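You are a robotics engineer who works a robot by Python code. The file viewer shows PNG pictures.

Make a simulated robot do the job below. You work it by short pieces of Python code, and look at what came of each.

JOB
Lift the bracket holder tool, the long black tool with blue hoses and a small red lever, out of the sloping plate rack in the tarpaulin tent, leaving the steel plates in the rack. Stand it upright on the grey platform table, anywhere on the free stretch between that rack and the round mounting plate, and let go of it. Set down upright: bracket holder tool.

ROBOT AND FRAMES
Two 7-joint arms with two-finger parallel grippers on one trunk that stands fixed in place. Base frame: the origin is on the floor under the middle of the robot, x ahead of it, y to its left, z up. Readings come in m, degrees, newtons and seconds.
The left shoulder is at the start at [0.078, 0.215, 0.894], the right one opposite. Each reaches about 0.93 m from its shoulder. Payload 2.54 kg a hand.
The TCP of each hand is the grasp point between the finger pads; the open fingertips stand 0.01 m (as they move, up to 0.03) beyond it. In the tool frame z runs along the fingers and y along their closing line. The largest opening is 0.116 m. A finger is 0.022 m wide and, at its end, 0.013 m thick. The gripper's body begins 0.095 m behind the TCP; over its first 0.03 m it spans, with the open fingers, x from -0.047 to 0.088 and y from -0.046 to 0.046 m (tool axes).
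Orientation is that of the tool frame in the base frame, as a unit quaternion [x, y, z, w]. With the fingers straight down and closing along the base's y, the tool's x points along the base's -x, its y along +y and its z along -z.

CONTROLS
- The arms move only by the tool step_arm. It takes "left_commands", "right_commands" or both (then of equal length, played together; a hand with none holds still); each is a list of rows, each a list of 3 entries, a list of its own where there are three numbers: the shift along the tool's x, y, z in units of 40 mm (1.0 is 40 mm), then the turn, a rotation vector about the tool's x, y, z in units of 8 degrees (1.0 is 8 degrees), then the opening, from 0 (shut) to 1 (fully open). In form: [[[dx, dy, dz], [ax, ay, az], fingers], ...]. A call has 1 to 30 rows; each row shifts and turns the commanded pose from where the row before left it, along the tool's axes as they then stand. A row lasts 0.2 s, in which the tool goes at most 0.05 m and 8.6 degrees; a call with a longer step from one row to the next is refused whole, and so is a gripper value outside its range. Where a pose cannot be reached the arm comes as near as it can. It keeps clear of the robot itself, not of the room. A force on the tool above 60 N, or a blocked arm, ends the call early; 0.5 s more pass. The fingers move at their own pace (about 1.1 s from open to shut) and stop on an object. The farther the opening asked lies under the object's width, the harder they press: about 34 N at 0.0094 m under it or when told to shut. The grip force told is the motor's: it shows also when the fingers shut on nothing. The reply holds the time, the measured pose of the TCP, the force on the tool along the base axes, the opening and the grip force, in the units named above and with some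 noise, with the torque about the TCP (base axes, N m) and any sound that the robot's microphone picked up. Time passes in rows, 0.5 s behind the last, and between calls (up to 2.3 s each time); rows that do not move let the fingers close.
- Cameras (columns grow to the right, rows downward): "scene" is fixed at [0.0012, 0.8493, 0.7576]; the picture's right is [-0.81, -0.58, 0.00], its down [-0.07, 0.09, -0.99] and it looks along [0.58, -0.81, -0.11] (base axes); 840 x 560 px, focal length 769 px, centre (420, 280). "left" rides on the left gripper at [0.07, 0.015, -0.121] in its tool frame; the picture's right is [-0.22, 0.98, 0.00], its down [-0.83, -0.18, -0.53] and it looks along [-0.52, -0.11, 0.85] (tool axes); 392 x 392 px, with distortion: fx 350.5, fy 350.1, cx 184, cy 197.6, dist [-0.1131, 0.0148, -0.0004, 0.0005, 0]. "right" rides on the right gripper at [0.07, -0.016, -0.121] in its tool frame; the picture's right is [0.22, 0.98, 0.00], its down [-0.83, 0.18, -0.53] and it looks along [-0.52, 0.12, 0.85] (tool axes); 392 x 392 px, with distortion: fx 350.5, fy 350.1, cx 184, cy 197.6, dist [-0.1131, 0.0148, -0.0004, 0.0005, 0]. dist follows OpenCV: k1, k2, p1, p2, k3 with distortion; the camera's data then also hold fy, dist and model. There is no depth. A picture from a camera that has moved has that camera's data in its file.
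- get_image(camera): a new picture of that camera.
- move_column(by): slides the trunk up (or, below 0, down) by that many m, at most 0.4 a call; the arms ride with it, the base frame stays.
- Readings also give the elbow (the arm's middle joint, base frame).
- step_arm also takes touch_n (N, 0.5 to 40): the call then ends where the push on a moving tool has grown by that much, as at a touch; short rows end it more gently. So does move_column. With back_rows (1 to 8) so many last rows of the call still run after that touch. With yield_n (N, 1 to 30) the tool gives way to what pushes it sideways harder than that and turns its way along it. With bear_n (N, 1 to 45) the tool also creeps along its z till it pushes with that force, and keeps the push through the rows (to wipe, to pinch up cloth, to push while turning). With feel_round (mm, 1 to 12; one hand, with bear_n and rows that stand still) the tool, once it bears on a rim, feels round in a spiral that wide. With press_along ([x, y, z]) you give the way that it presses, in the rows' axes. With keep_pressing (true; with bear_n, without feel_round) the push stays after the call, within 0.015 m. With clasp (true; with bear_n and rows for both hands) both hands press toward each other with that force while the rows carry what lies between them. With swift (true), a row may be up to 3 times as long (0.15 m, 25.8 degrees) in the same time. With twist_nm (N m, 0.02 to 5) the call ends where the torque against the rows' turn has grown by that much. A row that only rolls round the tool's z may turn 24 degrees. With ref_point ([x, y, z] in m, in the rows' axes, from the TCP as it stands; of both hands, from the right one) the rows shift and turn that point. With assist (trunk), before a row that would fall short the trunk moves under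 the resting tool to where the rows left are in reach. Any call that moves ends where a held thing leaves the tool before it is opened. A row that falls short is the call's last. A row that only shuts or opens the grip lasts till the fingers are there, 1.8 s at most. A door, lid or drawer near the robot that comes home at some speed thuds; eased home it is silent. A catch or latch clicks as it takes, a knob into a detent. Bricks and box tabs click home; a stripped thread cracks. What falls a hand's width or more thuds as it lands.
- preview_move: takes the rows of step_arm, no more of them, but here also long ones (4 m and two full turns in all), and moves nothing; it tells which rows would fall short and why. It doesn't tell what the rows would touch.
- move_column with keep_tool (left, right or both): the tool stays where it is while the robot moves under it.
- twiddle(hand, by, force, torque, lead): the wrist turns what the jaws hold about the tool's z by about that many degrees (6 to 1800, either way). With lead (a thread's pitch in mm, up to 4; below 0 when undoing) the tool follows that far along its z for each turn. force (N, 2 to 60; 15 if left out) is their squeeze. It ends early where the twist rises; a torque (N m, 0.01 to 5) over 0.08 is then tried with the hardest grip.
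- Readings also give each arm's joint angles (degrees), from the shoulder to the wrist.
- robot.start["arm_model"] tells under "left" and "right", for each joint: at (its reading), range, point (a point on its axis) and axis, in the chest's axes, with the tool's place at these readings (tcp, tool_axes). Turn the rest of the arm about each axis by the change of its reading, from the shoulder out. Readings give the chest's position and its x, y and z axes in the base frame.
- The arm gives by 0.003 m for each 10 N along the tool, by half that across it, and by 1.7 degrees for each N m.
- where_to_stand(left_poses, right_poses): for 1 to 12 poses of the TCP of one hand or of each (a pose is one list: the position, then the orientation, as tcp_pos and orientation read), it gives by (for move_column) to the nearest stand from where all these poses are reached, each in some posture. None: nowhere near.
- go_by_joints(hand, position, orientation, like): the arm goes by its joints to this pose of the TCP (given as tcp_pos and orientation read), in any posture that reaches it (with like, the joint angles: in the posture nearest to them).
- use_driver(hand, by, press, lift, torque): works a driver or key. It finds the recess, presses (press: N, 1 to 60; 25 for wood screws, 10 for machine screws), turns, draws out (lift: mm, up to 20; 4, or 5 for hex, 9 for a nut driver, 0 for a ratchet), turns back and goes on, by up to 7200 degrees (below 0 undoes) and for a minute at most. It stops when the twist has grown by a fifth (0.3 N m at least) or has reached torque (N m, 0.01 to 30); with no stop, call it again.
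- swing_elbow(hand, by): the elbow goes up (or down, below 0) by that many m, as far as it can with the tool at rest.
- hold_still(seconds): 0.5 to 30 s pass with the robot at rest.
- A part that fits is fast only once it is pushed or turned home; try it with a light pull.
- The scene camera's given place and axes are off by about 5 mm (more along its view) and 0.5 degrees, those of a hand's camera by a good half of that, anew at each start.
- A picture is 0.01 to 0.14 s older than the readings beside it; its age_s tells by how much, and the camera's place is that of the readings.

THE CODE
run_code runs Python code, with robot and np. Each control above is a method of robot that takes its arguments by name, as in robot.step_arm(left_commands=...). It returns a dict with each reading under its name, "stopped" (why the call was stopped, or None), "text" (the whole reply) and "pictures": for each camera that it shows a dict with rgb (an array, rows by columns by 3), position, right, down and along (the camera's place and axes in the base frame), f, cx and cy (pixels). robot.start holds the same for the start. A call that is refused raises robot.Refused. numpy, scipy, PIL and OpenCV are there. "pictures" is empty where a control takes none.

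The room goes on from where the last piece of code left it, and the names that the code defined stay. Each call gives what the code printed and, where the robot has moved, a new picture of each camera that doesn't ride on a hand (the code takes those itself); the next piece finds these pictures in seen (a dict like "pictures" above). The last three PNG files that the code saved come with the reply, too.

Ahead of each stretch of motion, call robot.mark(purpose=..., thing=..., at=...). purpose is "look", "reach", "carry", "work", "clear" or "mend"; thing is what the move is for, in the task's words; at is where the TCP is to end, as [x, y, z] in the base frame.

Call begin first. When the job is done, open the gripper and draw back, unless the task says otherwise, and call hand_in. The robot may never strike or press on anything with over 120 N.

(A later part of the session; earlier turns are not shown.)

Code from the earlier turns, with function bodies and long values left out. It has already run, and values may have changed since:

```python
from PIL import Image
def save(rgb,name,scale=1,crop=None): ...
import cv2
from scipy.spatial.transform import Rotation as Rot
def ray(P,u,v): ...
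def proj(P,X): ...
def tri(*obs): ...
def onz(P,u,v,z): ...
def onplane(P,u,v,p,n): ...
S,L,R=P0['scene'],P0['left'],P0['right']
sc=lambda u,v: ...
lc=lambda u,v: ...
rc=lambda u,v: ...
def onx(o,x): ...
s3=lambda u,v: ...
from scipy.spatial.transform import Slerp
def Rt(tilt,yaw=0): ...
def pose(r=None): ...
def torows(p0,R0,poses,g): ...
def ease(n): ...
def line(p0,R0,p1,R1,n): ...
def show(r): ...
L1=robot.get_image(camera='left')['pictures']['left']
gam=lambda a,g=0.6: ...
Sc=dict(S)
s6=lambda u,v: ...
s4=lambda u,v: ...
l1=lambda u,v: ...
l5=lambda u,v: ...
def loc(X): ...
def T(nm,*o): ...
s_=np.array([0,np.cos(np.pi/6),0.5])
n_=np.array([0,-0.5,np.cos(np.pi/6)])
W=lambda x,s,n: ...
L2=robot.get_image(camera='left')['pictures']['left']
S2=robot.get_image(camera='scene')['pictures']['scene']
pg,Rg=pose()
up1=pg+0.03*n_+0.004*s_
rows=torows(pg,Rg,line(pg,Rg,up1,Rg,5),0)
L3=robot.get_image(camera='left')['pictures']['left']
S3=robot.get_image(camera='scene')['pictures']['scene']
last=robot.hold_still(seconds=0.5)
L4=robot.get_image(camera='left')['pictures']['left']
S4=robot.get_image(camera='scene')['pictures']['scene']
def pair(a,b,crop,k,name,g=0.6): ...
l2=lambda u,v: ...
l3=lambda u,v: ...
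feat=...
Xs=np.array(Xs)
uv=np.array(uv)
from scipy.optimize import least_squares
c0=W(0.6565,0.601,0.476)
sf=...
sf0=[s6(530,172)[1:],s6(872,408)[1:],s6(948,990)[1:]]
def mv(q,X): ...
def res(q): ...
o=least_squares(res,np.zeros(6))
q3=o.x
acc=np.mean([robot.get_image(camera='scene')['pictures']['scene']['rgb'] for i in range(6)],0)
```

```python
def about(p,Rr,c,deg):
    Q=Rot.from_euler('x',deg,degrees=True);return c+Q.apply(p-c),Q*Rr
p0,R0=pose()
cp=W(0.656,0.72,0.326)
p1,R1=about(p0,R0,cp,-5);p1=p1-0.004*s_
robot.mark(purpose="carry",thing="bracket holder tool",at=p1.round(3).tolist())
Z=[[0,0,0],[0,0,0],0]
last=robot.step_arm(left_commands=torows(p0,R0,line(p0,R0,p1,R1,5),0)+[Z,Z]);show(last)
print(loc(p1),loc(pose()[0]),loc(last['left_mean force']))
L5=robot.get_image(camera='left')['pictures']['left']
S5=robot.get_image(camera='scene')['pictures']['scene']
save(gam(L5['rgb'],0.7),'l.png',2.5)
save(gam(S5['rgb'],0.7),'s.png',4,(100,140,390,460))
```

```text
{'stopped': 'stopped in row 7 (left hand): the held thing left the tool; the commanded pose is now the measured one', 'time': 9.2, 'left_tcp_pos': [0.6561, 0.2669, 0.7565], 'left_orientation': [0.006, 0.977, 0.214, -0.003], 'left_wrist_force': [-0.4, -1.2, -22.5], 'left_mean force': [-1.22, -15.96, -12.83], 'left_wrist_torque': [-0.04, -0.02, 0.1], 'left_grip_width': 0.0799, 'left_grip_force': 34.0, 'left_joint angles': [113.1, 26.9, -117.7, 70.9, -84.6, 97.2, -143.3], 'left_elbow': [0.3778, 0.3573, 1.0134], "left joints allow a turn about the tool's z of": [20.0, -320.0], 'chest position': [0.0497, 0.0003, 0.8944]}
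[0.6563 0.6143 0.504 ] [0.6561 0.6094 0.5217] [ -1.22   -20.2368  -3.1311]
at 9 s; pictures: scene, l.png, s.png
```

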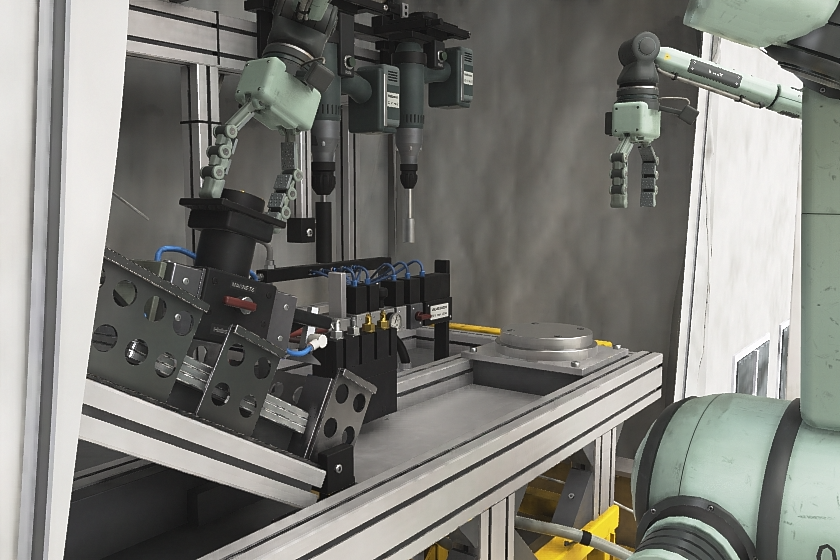

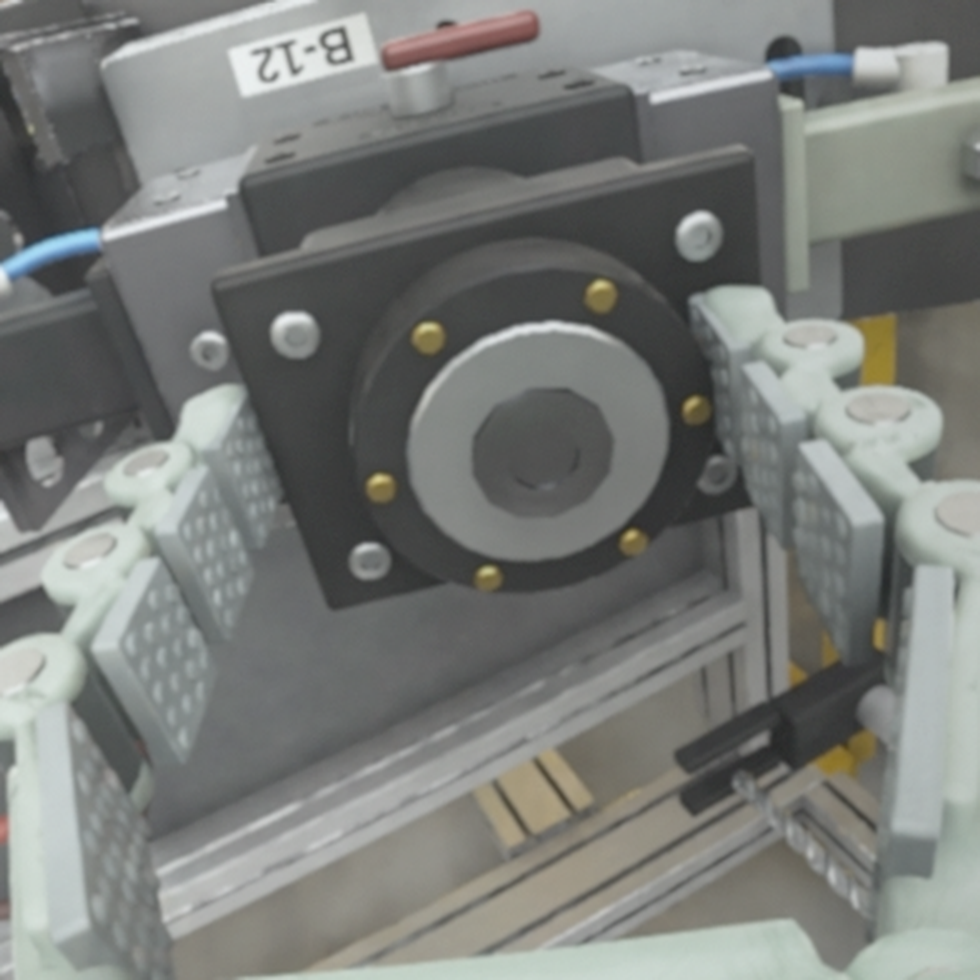

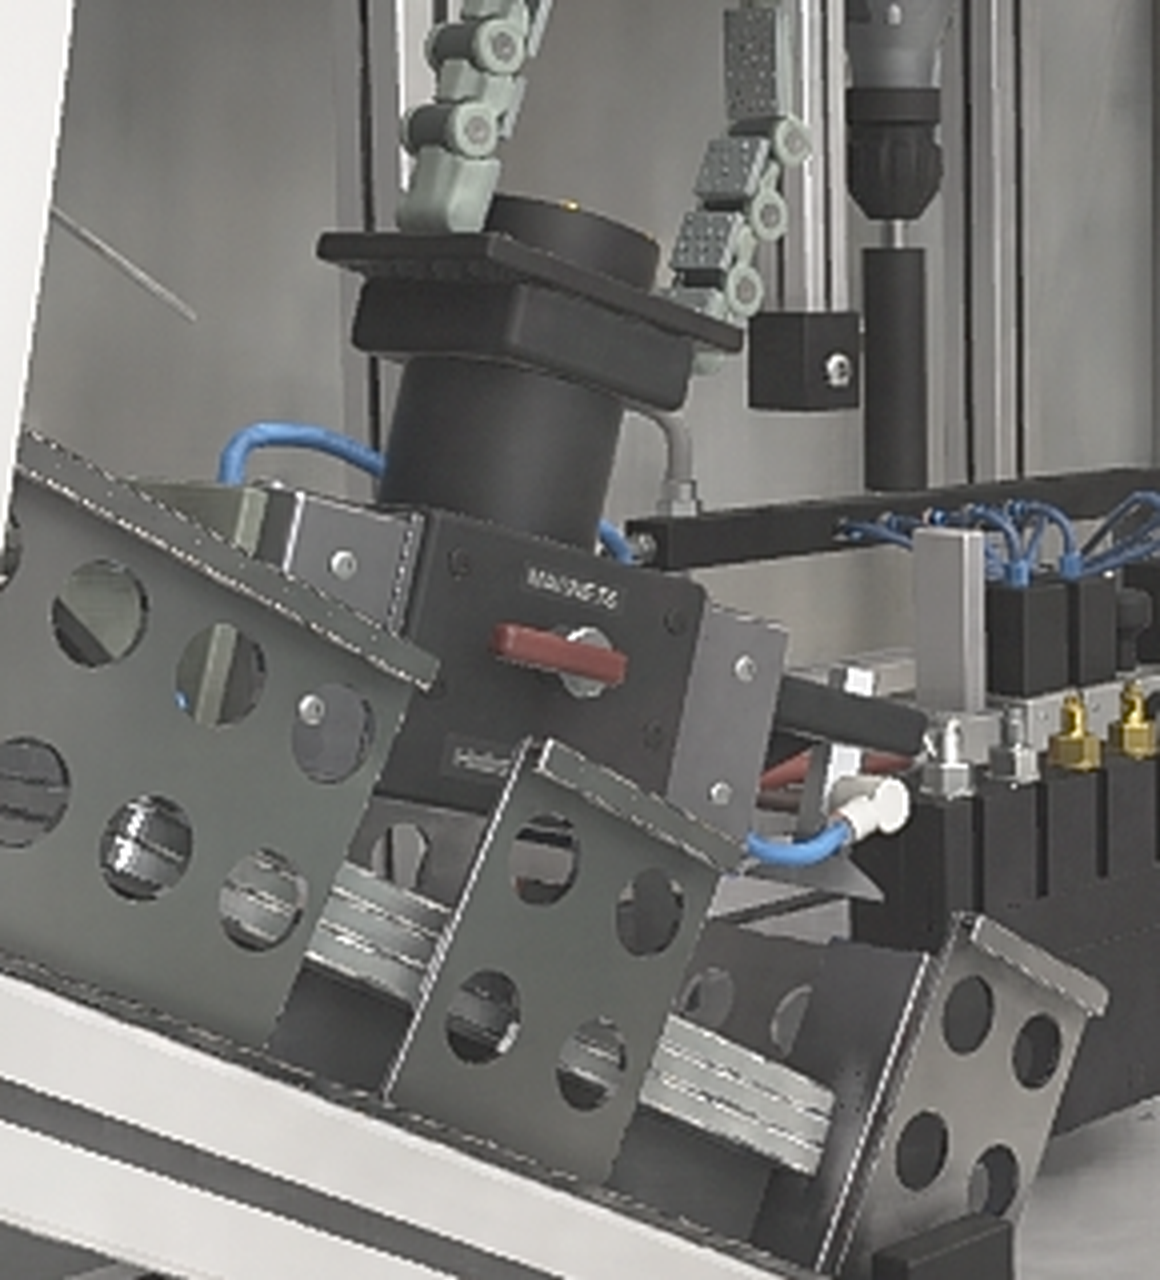

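```python
last=robot.hold_still(seconds=0.5);show(last);print(loc(pose()[0]),loc(last['left_mean force']))
L6=robot.get_image(camera='left')['pictures']['left']
rs=[robot.get_image(camera='scene') for i in range(5)]
print([(r['time'],r['left_wrist_torque']) for r in rs if 'left_wrist_torque' in r])
S6=rs[-1]['pictures']['scene'];acc6=np.mean([r['pictures']['scene']['rgb'] for r in rs],0)
save(gam(L6['rgb'],0.7),'l.png',2.5)
save(gam(acc6,0.6),'s.png',4,(100,140,390,460))
save(gam(acc6,0.6),'s2.png',8,(170,150,310,260))
```

```text
{'stopped': None, 'time': 9.8, 'left_tcp_pos': [0.6559, 0.2668, 0.7567], 'left_orientation': [0.006, 0.977, 0.211, -0.004], 'left_wrist_force': [-0.2, -1.1, -22.9], 'left_mean force': [-0.38, -1.21, -22.13], 'left_wrist_torque': [-0.5, -0.01, 0.07], 'left_grip_width': 0.08, 'left_grip_force': 34.1, 'left_joint angles': [113.1, 27.1, -117.5, 70.9, -84.4, 97.0, -143.4], 'left_elbow': [0.3747, 0.3575, 1.0122], 'chest position': [0.0495, 0.0005, 0.8945]}
[0.6559 0.6094 0.5219] [ -0.38   -12.1129 -18.5601]
[]
at 10 s; pictures: scene, l.png, s.png, s2.png
```

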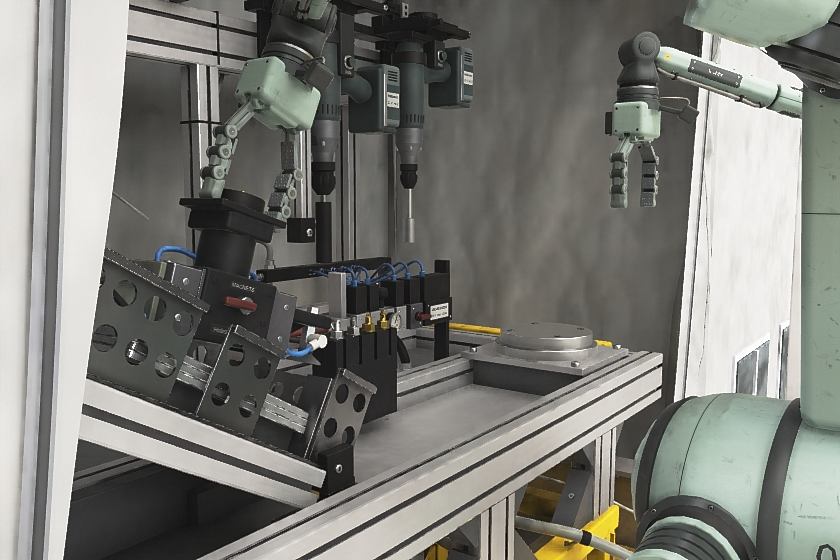

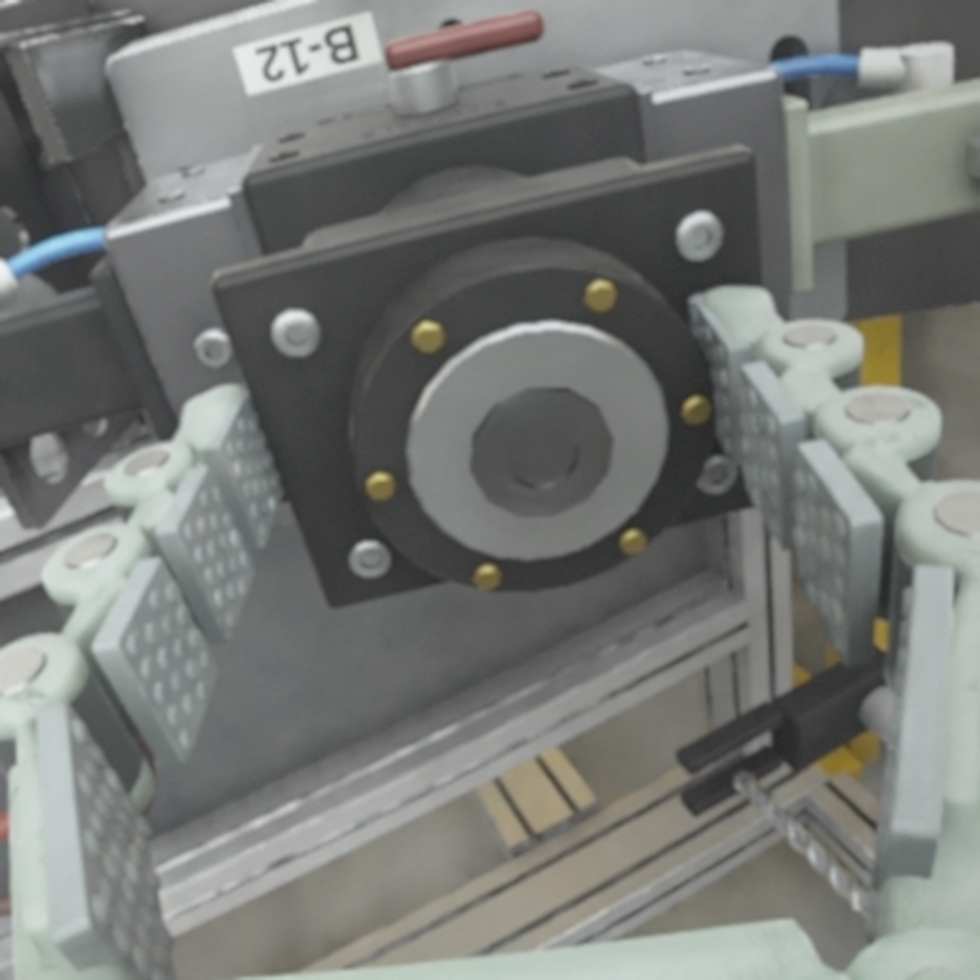

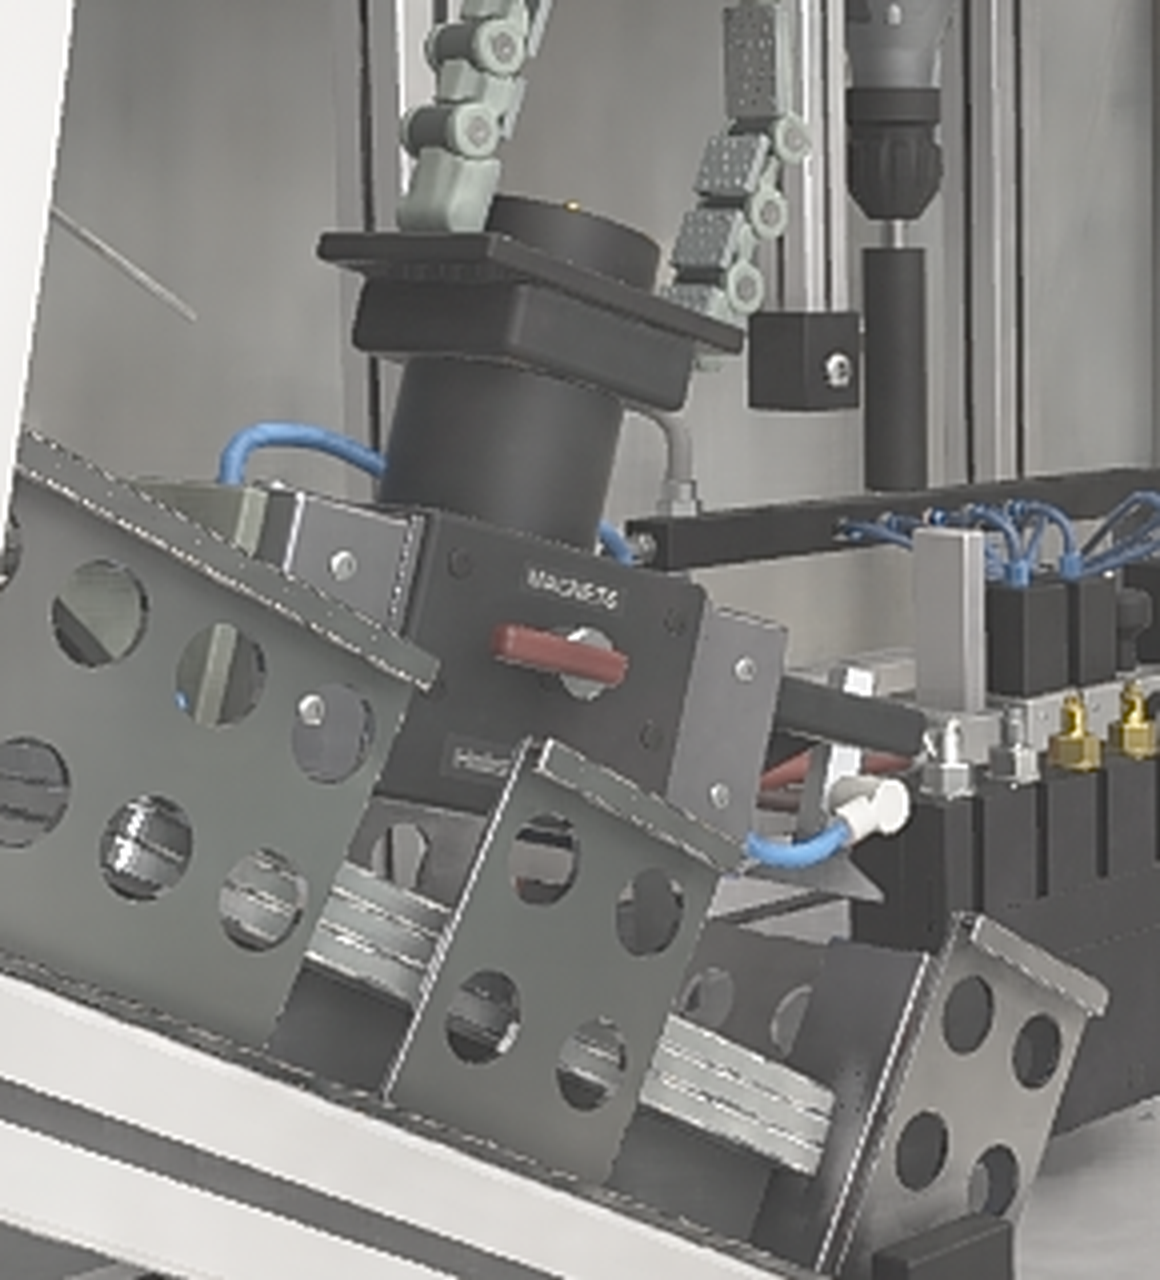

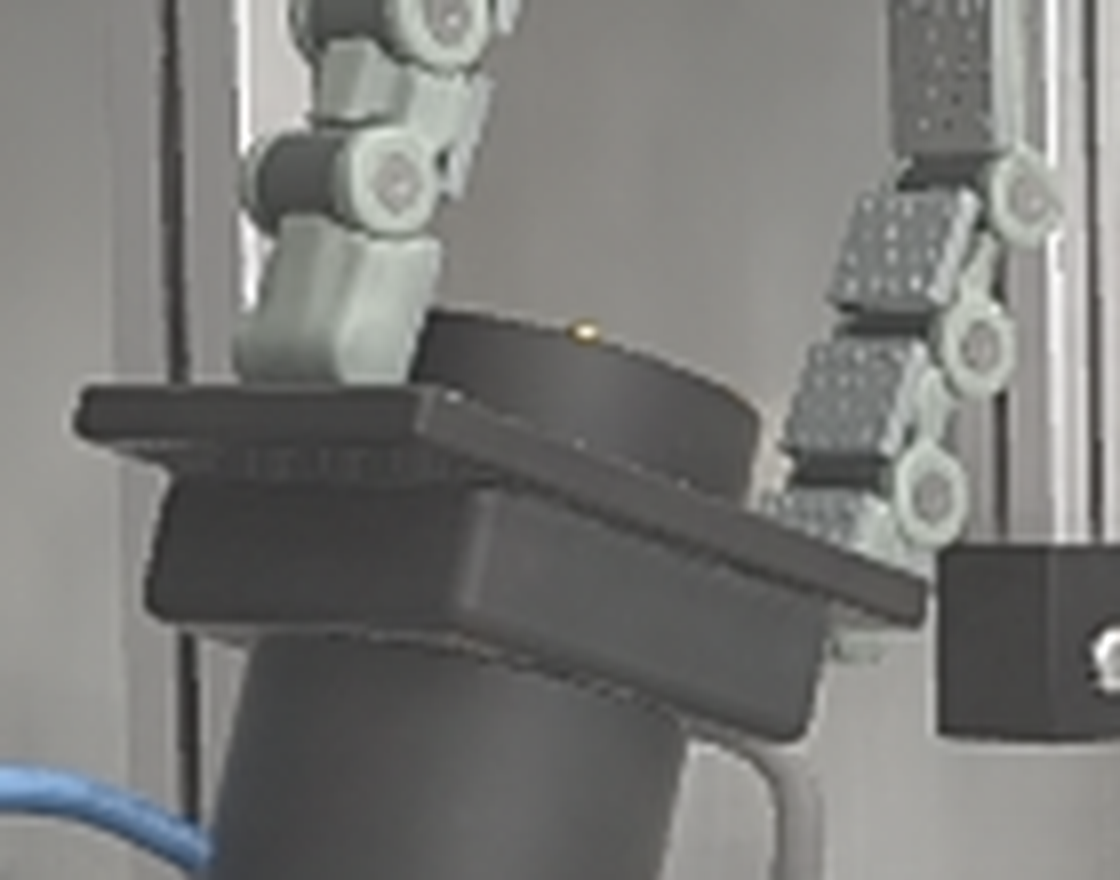

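```python
l6=lambda u,v:(L6,u/2.5-0.3,v/2.5-0.3)
f6={'g1':(600,295),'g2':(427,336),'g3':(380,486),'g4':(487,576),'g5':(632,541),'g6':(694,410),'b1':(698,236),'b2':(295,333),'b4':(370,559),'m1':(637,92),'m2':(244,183),'h1':(581,84),'h2':(283,155),'s1':(696,69),'s2':(171,196),'c1':(752,155),'c2':(215,282),'c4':(333,607)}
feat['c1']=((778,135),(744,193),(732,186));feat['c2']=((319,233),(153,317),(156,316));feat['c3']=((809,457),(765,569),(752,549));feat['c4']=((413,528),(290,647),(291,646))
keys=list(feat)
sA=lambda u,v:(100+u/4-0.38,140+v/4-0.38)
so0={'c1':s6(530,172)[1:],'c2':s6(872,408)[1:],'c3':s6(272,165)[1:],'m1':s6(380,555)[1:],'m2':s6(752,785)[1:],'g1':s6(654,170)[1:],'s2':s6(790,912)[1:]}
so3={'c1':sA(505,285),'c2':sA(747,416),'c3':sA(334,285),'g1':sA(588,272),'s2':sA(716,755),'s1':sA(330,594),'m1':sA(422,553),'m2':sA(684,668)}
so6={'c1':sA(494,234),'c2':sA(744,331),'c3':sA(322,233),'g1':sA(572,205),'s2':sA(744,668),'s1':sA(342,564),'m1':sA(430,512),'m2':sA(704,590)}
c0=W(0.657,0.601,0.474)
X0=np.array([tri(l1(*feat[k][0]),l2(*feat[k][1]))[0] for k in keys])
def res(z):
    X=z[:len(keys)*3].reshape(-1,3);q3=z[-14:-8];q6=z[-8:-2];off=z[-2:];r=[]
    for i,k in enumerate(keys):
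        a,b,c=feat[k]
        r+=list(proj(L1,X[i])[0]-l1(*a)[1:])+list(proj(L2,X[i])[0]-l2(*b)[1:])+list(proj(L3,mv(q3,X[i]))[0]-l3(*c)[1:])
        if k in f6: r+=list(proj(L6,mv(q6,X[i]))[0]-l6(*f6[k])[1:])
        for so,q in((so0,np.zeros(6)),(so3,q3),(so6,q6)):
            if k in so: r+=list(2*(proj(Sc,mv(q,X[i]))[0]+off-so[k]))
    return r+list(off*0.5)
o=least_squares(res,np.r_[X0.ravel(),q3,np.radians(-14),0,0,0,0,0.03,0,0],x_scale='jac')
XM=dict(zip(keys,o.x[:len(keys)*3].reshape(-1,3)));q3=o.x[-14:-8];q6=o.x[-8:-2];off=o.x[-2:]
print('rms',np.sqrt(np.mean(o.fun**2)),off)
for k in keys: print(k,loc(XM[k]-c0))
for q in(q3,q6): print(np.degrees(q[:3]).round(2),loc(q[3:]))
p6,R6=pose()
for nm,X in [('flange low top',W(0,-0.047,0)),('flange low bot',W(0,-0.047,-0.007)),('boss top',W(0,0.032,0.014)),('boss base',W(0,0.032,0)),('bottom c',W(0,0,-0.148)),('cup in',W(0,0.125,-0.148)),('cup out',W(0,0.175,-0.148)),('low cup',W(0,-0.175,-0.148))]:
    Y=mv(q6,c0+X);print(nm,'hand',R6.inv().apply(Y-p6).round(4),'xsn',loc(Y),'w',Y.round(4),' state3',loc(mv(q3,c0+X)))
# finger tips on their pad planes
for nm,uvp,sy in[('up tip',(690,299),1),('low tip',(247,390),-1)]:
    Y=onplane(*l6(*uvp),p6+R6.apply([0,sy*0.04,0]),R6.apply([0,1,0]));print(nm,R6.inv().apply(Y-p6).round(4))
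```

```text
rms 0.8004149374645002 [3.76736501 0.94702909]
g1 [-0.0239  0.015   0.0184]
g2 [-0.0226 -0.0122  0.0141]
g3 [ 0.0012 -0.0262  0.0141]
g4 [ 0.0241 -0.0125  0.0154]
g5 [0.0244 0.0148 0.0157]
g6 [0.001  0.0285 0.0155]
b1 [-0.0234  0.0368  0.0009]
b2 [-0.0229 -0.0343 -0.0028]
b3 [ 0.0256  0.0367 -0.0005]
b4 [ 0.0252 -0.0344 -0.001 ]
m1 [-0.0381  0.0497 -0.0721]
m2 [-0.0388 -0.0445 -0.0732]
h1 [-0.0404  0.0392 -0.081 ]
h2 [-0.0399 -0.0366 -0.0893]
s1 [-0.0364  0.0712 -0.0904]
s2 [-0.0372 -0.0664 -0.0907]
c1 [-0.0347  0.0474  0.0007]
c2 [-0.0356 -0.0432  0.0002]
c3 [0.0346 0.0472 0.0006]
c4 [ 0.0359 -0.0451 -0.003 ]
[-5.67  0.69 -0.1 ] [0.0014 0.0044 0.0107]
[-12.82   0.17  -0.59] [0.0013 0.0156 0.0261]
flange low top hand [-0.0025 -0.0373  0.0151] xsn [0.6578 0.5708 0.5105] w [0.6578 0.239  0.7275]  state3 [0.658  0.5586 0.4894]
flange low bot hand [-0.0026 -0.0382  0.022 ] xsn [0.6578 0.5692 0.5037] w [0.6578 0.2411 0.7208]  state3 [0.658  0.5579 0.4824]
boss top hand [-0.0022  0.0428  0.0111] xsn [0.6586 0.6509 0.5067] w [0.6586 0.3104 0.7642]  state3 [0.6587 0.6386 0.4955]
boss base hand [-0.0023  0.0411  0.025 ] xsn [0.6587 0.6478 0.493 ] w [0.6587 0.3145 0.7509]  state3 [0.6586 0.6372 0.4816]
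bottom c hand [-0.0036 -0.0092  0.1678] xsn [0.6585 0.5838 0.3558] w [0.6585 0.3276 0.6   ]  state3 [0.6569 0.5907 0.3375]
cup in hand [-0.0034  0.1148  0.1835] xsn [0.6599 0.7056 0.3281] w [0.6599 0.4471 0.6369]  state3 [0.6578 0.7151 0.3251]
cup out hand [-0.0033  0.1644  0.1897] xsn [0.6604 0.7544 0.317 ] w [0.6604 0.4948 0.6517]  state3 [0.6581 0.7649 0.3202]
low cup hand [-0.004  -0.1828  0.1459] xsn [0.6567 0.4131 0.3946] w [0.6567 0.1605 0.5483]  state3 [0.6557 0.4166 0.3548]
up tip [0.0172 0.04   0.0071]
low tip [ 0.0081 -0.0401  0.0288]
at 10 s; pictures: none, as the robot has not moved
```

```python
Q6=Rot.from_rotvec(q6[:3])*Rot.from_euler('x',30,degrees=True)   # object axes in base
O6=mv(q6,c0)
Rho=R6.inv()*Q6;pho=R6.inv().apply(O6-p6)   # object in hand
def objpts(p,Rr,P): return p+Rr.apply(pho+Rho.apply(P))
H=0.148
key=np.array([[0,0.178,-H],[0,0.125,-H],[0,0.047,-H],[0,-0.178,-H]])
def bez(pts,t):
    pts=[np.array(p,float) for p in pts]
    while len(pts)>1: pts=[a+(b-a)*t for a,b in zip(pts,pts[1:])]
    return pts[0]
Rlev=Rot.from_euler('x',-16.5,degrees=True)*R6
pe=np.array([0.656,0.205,0.795])
sl=Slerp([0,1],Rot.concatenate([R6,Rlev]))
path=[(bez([p6,p6+[0,0.0,0.03],pe],t),sl(min(t,1))) for t in ease(11)]
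for p,Rr in path:
    K=objpts(p,Rr,key);print(p.round(3),[(round(k@s_,3),round(k@n_,3)) for k in K],K[-1].round(3))
rows=torows(p6,R6,path,0)
rest=[(np.array([0.645,y,0.78]),Rlev) for y in(0.1,0,-0.1)]+[(np.array([0.635,-0.12,z]),Rlev) for z in(0.7,0.63,0.56)]
print(robot.preview_move(left_commands=torows(p6,R6,path+rest,0))['text'])
def shift(A,B,pts):
    a=cv2.cvtColor(gam(A['rgb']),cv2.COLOR_RGB2GRAY);b=cv2.cvtColor(gam(B['rgb']),cv2.COLOR_RGB2GRAY)
    p=np.array(pts,np.float32).reshape(-1,1,2)/2.5
    q,_,_=cv2.calcOpticalFlowPyrLK(a,b,p,None,winSize=(21,21),maxLevel=2);return (q-p).reshape(-1,2).round(2).tolist()
trk=[f6[k] for k in('b2','b4','g3','g6','b1')]+[(420,90)]
print(shift(L5,L6,trk));print(shift(L3,L4,[feat[k][2] for k in('b2','b4','g3','g6','b1')]))
```

```text
[0.656 0.267 0.758] [(np.float64(0.757), np.float64(0.317)), (np.float64(0.705), np.float64(0.329)), (np.float64(0.629), np.float64(0.346)), (np.float64(0.41), np.float64(0.398))] [0.657 0.156 0.549]
[0.656 0.266 0.761] [(np.float64(0.755), np.float64(0.317)), (np.float64(0.703), np.float64(0.33)), (np.float64(0.628), np.float64(0.349)), (np.float64(0.409), np.float64(0.404))] [0.657 0.152 0.555]
[0.656 0.265 0.766] [(np.float64(0.75), np.float64(0.319)), (np.float64(0.699), np.float64(0.333)), (np.float64(0.624), np.float64(0.354)), (np.float64(0.407), np.float64(0.415))] [0.657 0.146 0.563]
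[0.656 0.262 0.772] [(np.float64(0.743), np.float64(0.321)), (np.float64(0.692), np.float64(0.337)), (np.float64(0.618), np.float64(0.361)), (np.float64(0.404), np.float64(0.429))] [0.657 0.135 0.573]
[0.656 0.255 0.778] [(np.float64(0.732), np.float64(0.324)), (np.float64(0.682), np.float64(0.342)), (np.float64(0.609), np.float64(0.369)), (np.float64(0.397), np.float64(0.445))] [0.657 0.121 0.584]
[0.656 0.247 0.784] [(np.float64(0.718), np.float64(0.328)), (np.float64(0.669), np.float64(0.349)), (np.float64(0.597), np.float64(0.378)), (np.float64(0.388), np.float64(0.463))] [0.657 0.105 0.595]
[0.656 0.236 0.788] [(np.float64(0.702), np.float64(0.333)), (np.float64(0.653), np.float64(0.355)), (np.float64(0.582), np.float64(0.388)), (np.float64(0.378), np.float64(0.481))] [0.657 0.087 0.605]
[0.656 0.224 0.791] [(np.float64(0.685), np.float64(0.338)), (np.float64(0.638), np.float64(0.362)), (np.float64(0.568), np.float64(0.397)), (np.float64(0.367), np.float64(0.497))] [0.657 0.069 0.614]
[0.656 0.214 0.794] [(np.float64(0.671), np.float64(0.343)), (np.float64(0.625), np.float64(0.368)), (np.float64(0.556), np.float64(0.404)), (np.float64(0.357), np.float64(0.51))] [0.657 0.054 0.62 ]
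[0.656 0.207 0.795] [(np.float64(0.662), np.float64(0.346)), (np.float64(0.615), np.float64(0.371)), (np.float64(0.547), np.float64(0.409)), (np.float64(0.35), np.float64(0.518))] [0.657 0.044 0.624]
[0.656 0.205 0.795] [(np.float64(0.658), np.float64(0.347)), (np.float64(0.612), np.float64(0.373)), (np.float64(0.544), np.float64(0.411)), (np.float64(0.348), np.float64(0.521))] [0.657 0.041 0.625]
every row is in reach
[[0.27000001072883606, -0.7300000190734863], [-0.03999999910593033, -0.8100000023841858], [-0.20000000298023224, -0.7400000095367432], [-0.07999999821186066, -0.25], [0.18000000715255737, -0.05999999865889549], [1.5, -0.2800000011920929]]
[[0.10999999940395355, -0.019999999552965164], [0.15000000596046448, -0.029999999329447746], [0.1599999964237213, -0.03999999910593033], [0.23999999463558197, -0.12999999523162842], [0.07999999821186066, -0.05000000074505806]]
at 10 s; pictures: scene
```

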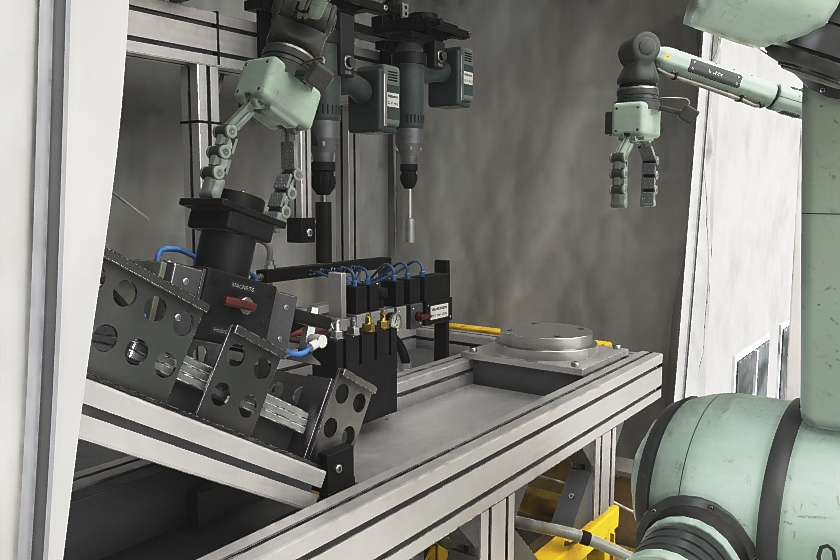

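```python
Rlev=Rot.from_euler('x',-15.5,degrees=True)*R6
pe=np.array([0.656,0.215,0.80])
sl=Slerp([0,1],Rot.concatenate([R6,Rlev]))
path=[(bez([p6,p6+[0,0.0,0.042],pe],t),sl(min(t,1))) for t in ease(11)]
for p,Rr in path:
    K=objpts(p,Rr,key);print(p.round(3),[(round(float(k@s_),3),round(float(k@n_),3)) for k in K[:2]])
robot.mark(purpose="carry",thing="bracket holder tool",at=pe.round(3).tolist())
last=robot.step_arm(left_commands=torows(p6,R6,path,0));show(last)
L7=robot.get_image(camera='left')['pictures']['left']
S7=robot.get_image(camera='scene')['pictures']['scene']
print(shift(L6,L7,trk))
save(gam(L7['rgb'],0.7),'l.png',2.5)
save(gam(S7['rgb'],0.7),'s.png',4,(120,100,440,400))
```

```text
[0.656 0.267 0.758] [(0.757, 0.317), (0.705, 0.329)]
[0.656 0.266 0.763] [(0.756, 0.319), (0.704, 0.332)]
[0.656 0.265 0.77 ] [(0.753, 0.322), (0.702, 0.336)]
[0.656 0.262 0.778] [(0.747, 0.326), (0.697, 0.342)]
[0.656 0.257 0.785] [(0.739, 0.33), (0.689, 0.348)]
[0.656 0.25  0.791] [(0.727, 0.334), (0.677, 0.354)]
[0.656 0.241 0.796] [(0.713, 0.339), (0.664, 0.36)]
[0.656 0.231 0.798] [(0.698, 0.342), (0.65, 0.365)]
[0.656 0.223 0.8  ] [(0.685, 0.345), (0.638, 0.369)]
[0.656 0.217 0.8  ] [(0.677, 0.347), (0.63, 0.372)]
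[0.656 0.215 0.8  ] [(0.674, 0.348), (0.627, 0.373)]
{'stopped': 'stopped in row 11 (left hand): the held thing left the tool; the commanded pose is now the measured one', 'time': 12.8, 'left_tcp_pos': [0.6555, 0.2149, 0.8015], 'left_orientation': [0.009, 0.997, 0.08, 0.001], 'left_wrist_force': [1.3, 0.0, -0.5], 'left_wrist_torque': [-0.01, 0.0, 0.01], 'left_grip_width': 0.0341, 'left_grip_force': 2.0, 'left_joint angles': [113.8, 28.3, -109.0, 68.1, -75.6, 96.7, -144.9], 'left_elbow': [0.3722, 0.3667, 1.0166], "left joints allow a turn about the tool's z of": [20.0, -320.0], 'chest position': [0.0488, 0.0005, 0.8945]}
[[22.09000015258789, 40.20000076293945], [-78.45999908447266, -60.90999984741211], [-130.05999755859375, 71.55999755859375], [-4.71999979019165, 10.960000038146973], [-5.320000171661377, 20.860000610351562], [-81.91000366210938, -12.880000114440918]]
at 13 s; pictures: scene, l.png, s.png
```

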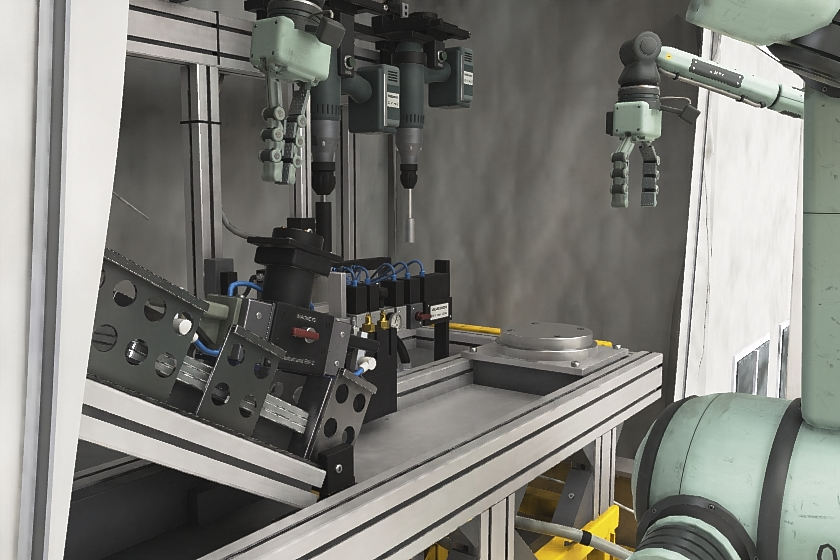

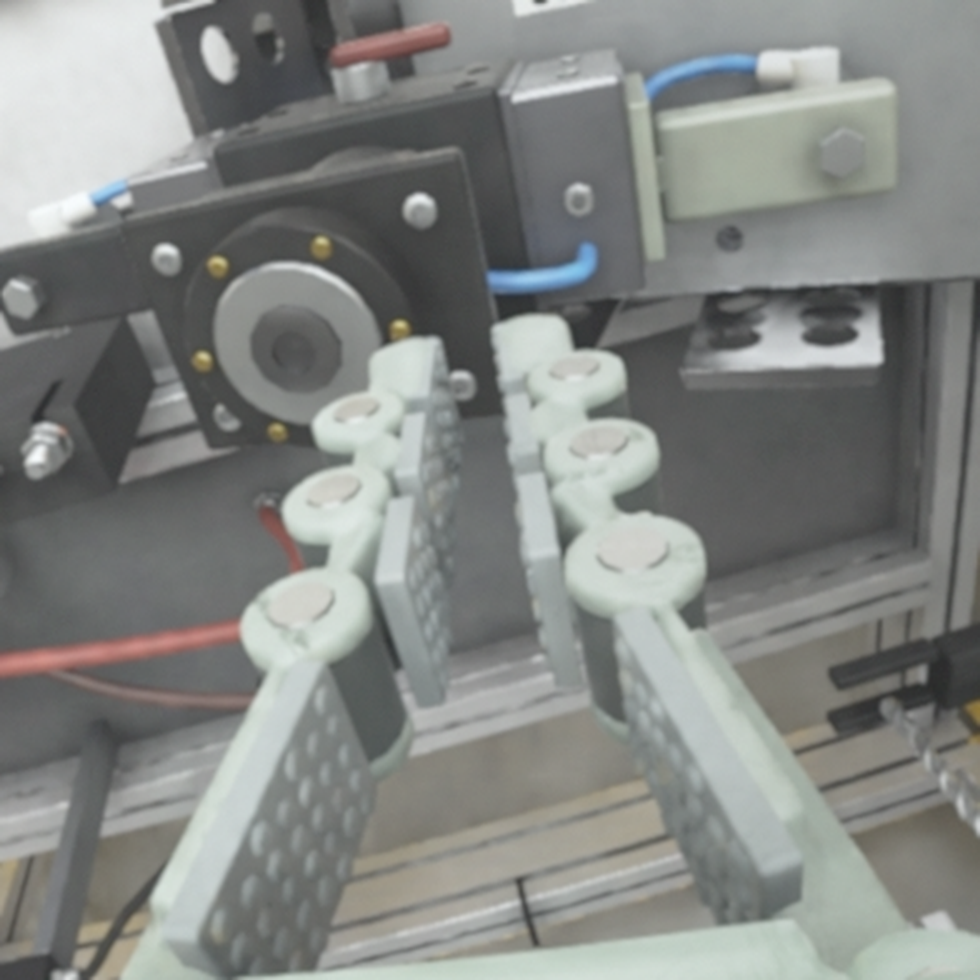

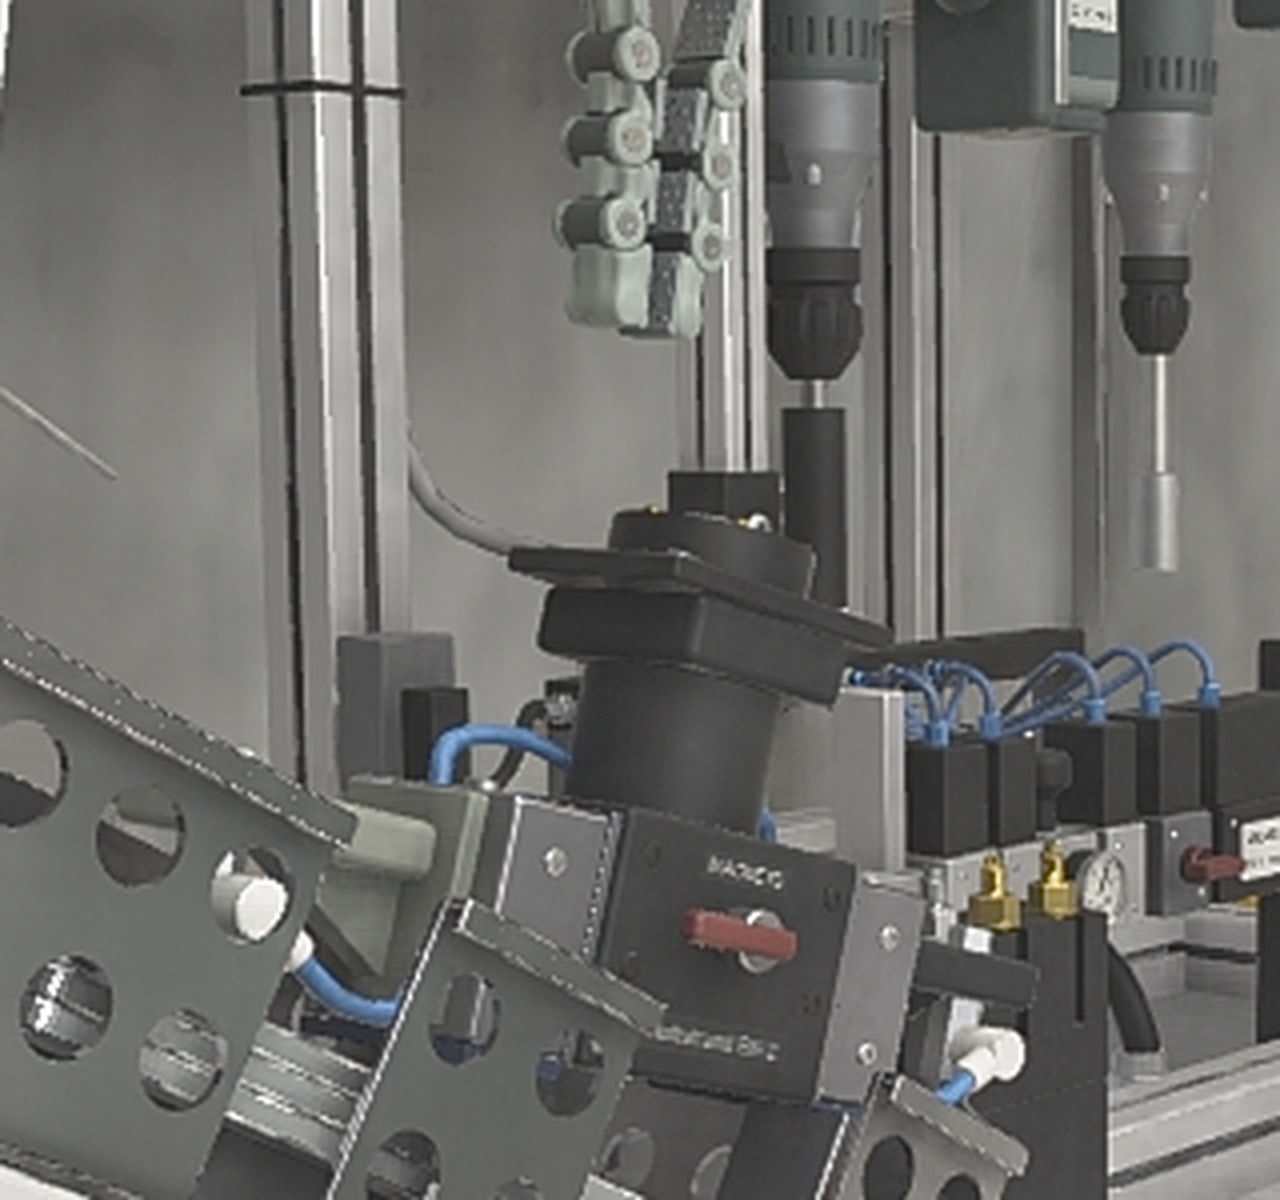

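```python
print(last['text'][:400])
L8=robot.get_image(camera='left')['pictures']['left']
rs=[robot.get_image(camera='scene') for i in range(5)]
S8=rs[-1]['pictures']['scene'];acc8=np.mean([r['pictures']['scene']['rgb'] for r in rs],0)
save(gam(L8['rgb'],0.7),'l.png',2.5)
save(gam(acc8,0.6),'s.png',5,(160,200,400,450))
R8=robot.get_image(camera='right')['pictures']['right']
pair(S['rgb'],S8['rgb'],(85,300,335,450),3,'a.png')
```

```text
time: 12.8
left_tcp_pos: [0.6555, 0.2149, 0.8015]
left_orientation: [0.009, 0.997, 0.08, 0.001]
left_wrist_force: [1.3, 0.0, -0.5]
left_wrist_torque: [-0.01, 0.0, 0.01]
left_grip_width: 0.0341
left_grip_force: 2.0
left_joint angles: [113.8, 28.3, -109.0, 68.1, -75.6, 96.7, -144.9]
left_elbow: [0.3722, 0.3667, 1.0166]
right_tcp_pos: [0.4403, -0.3548, 0.7497]
right_orientation: [0.001, 1.0, 0.0, 0.0
at 13 s; pictures: l.png, s.png, a.png
```

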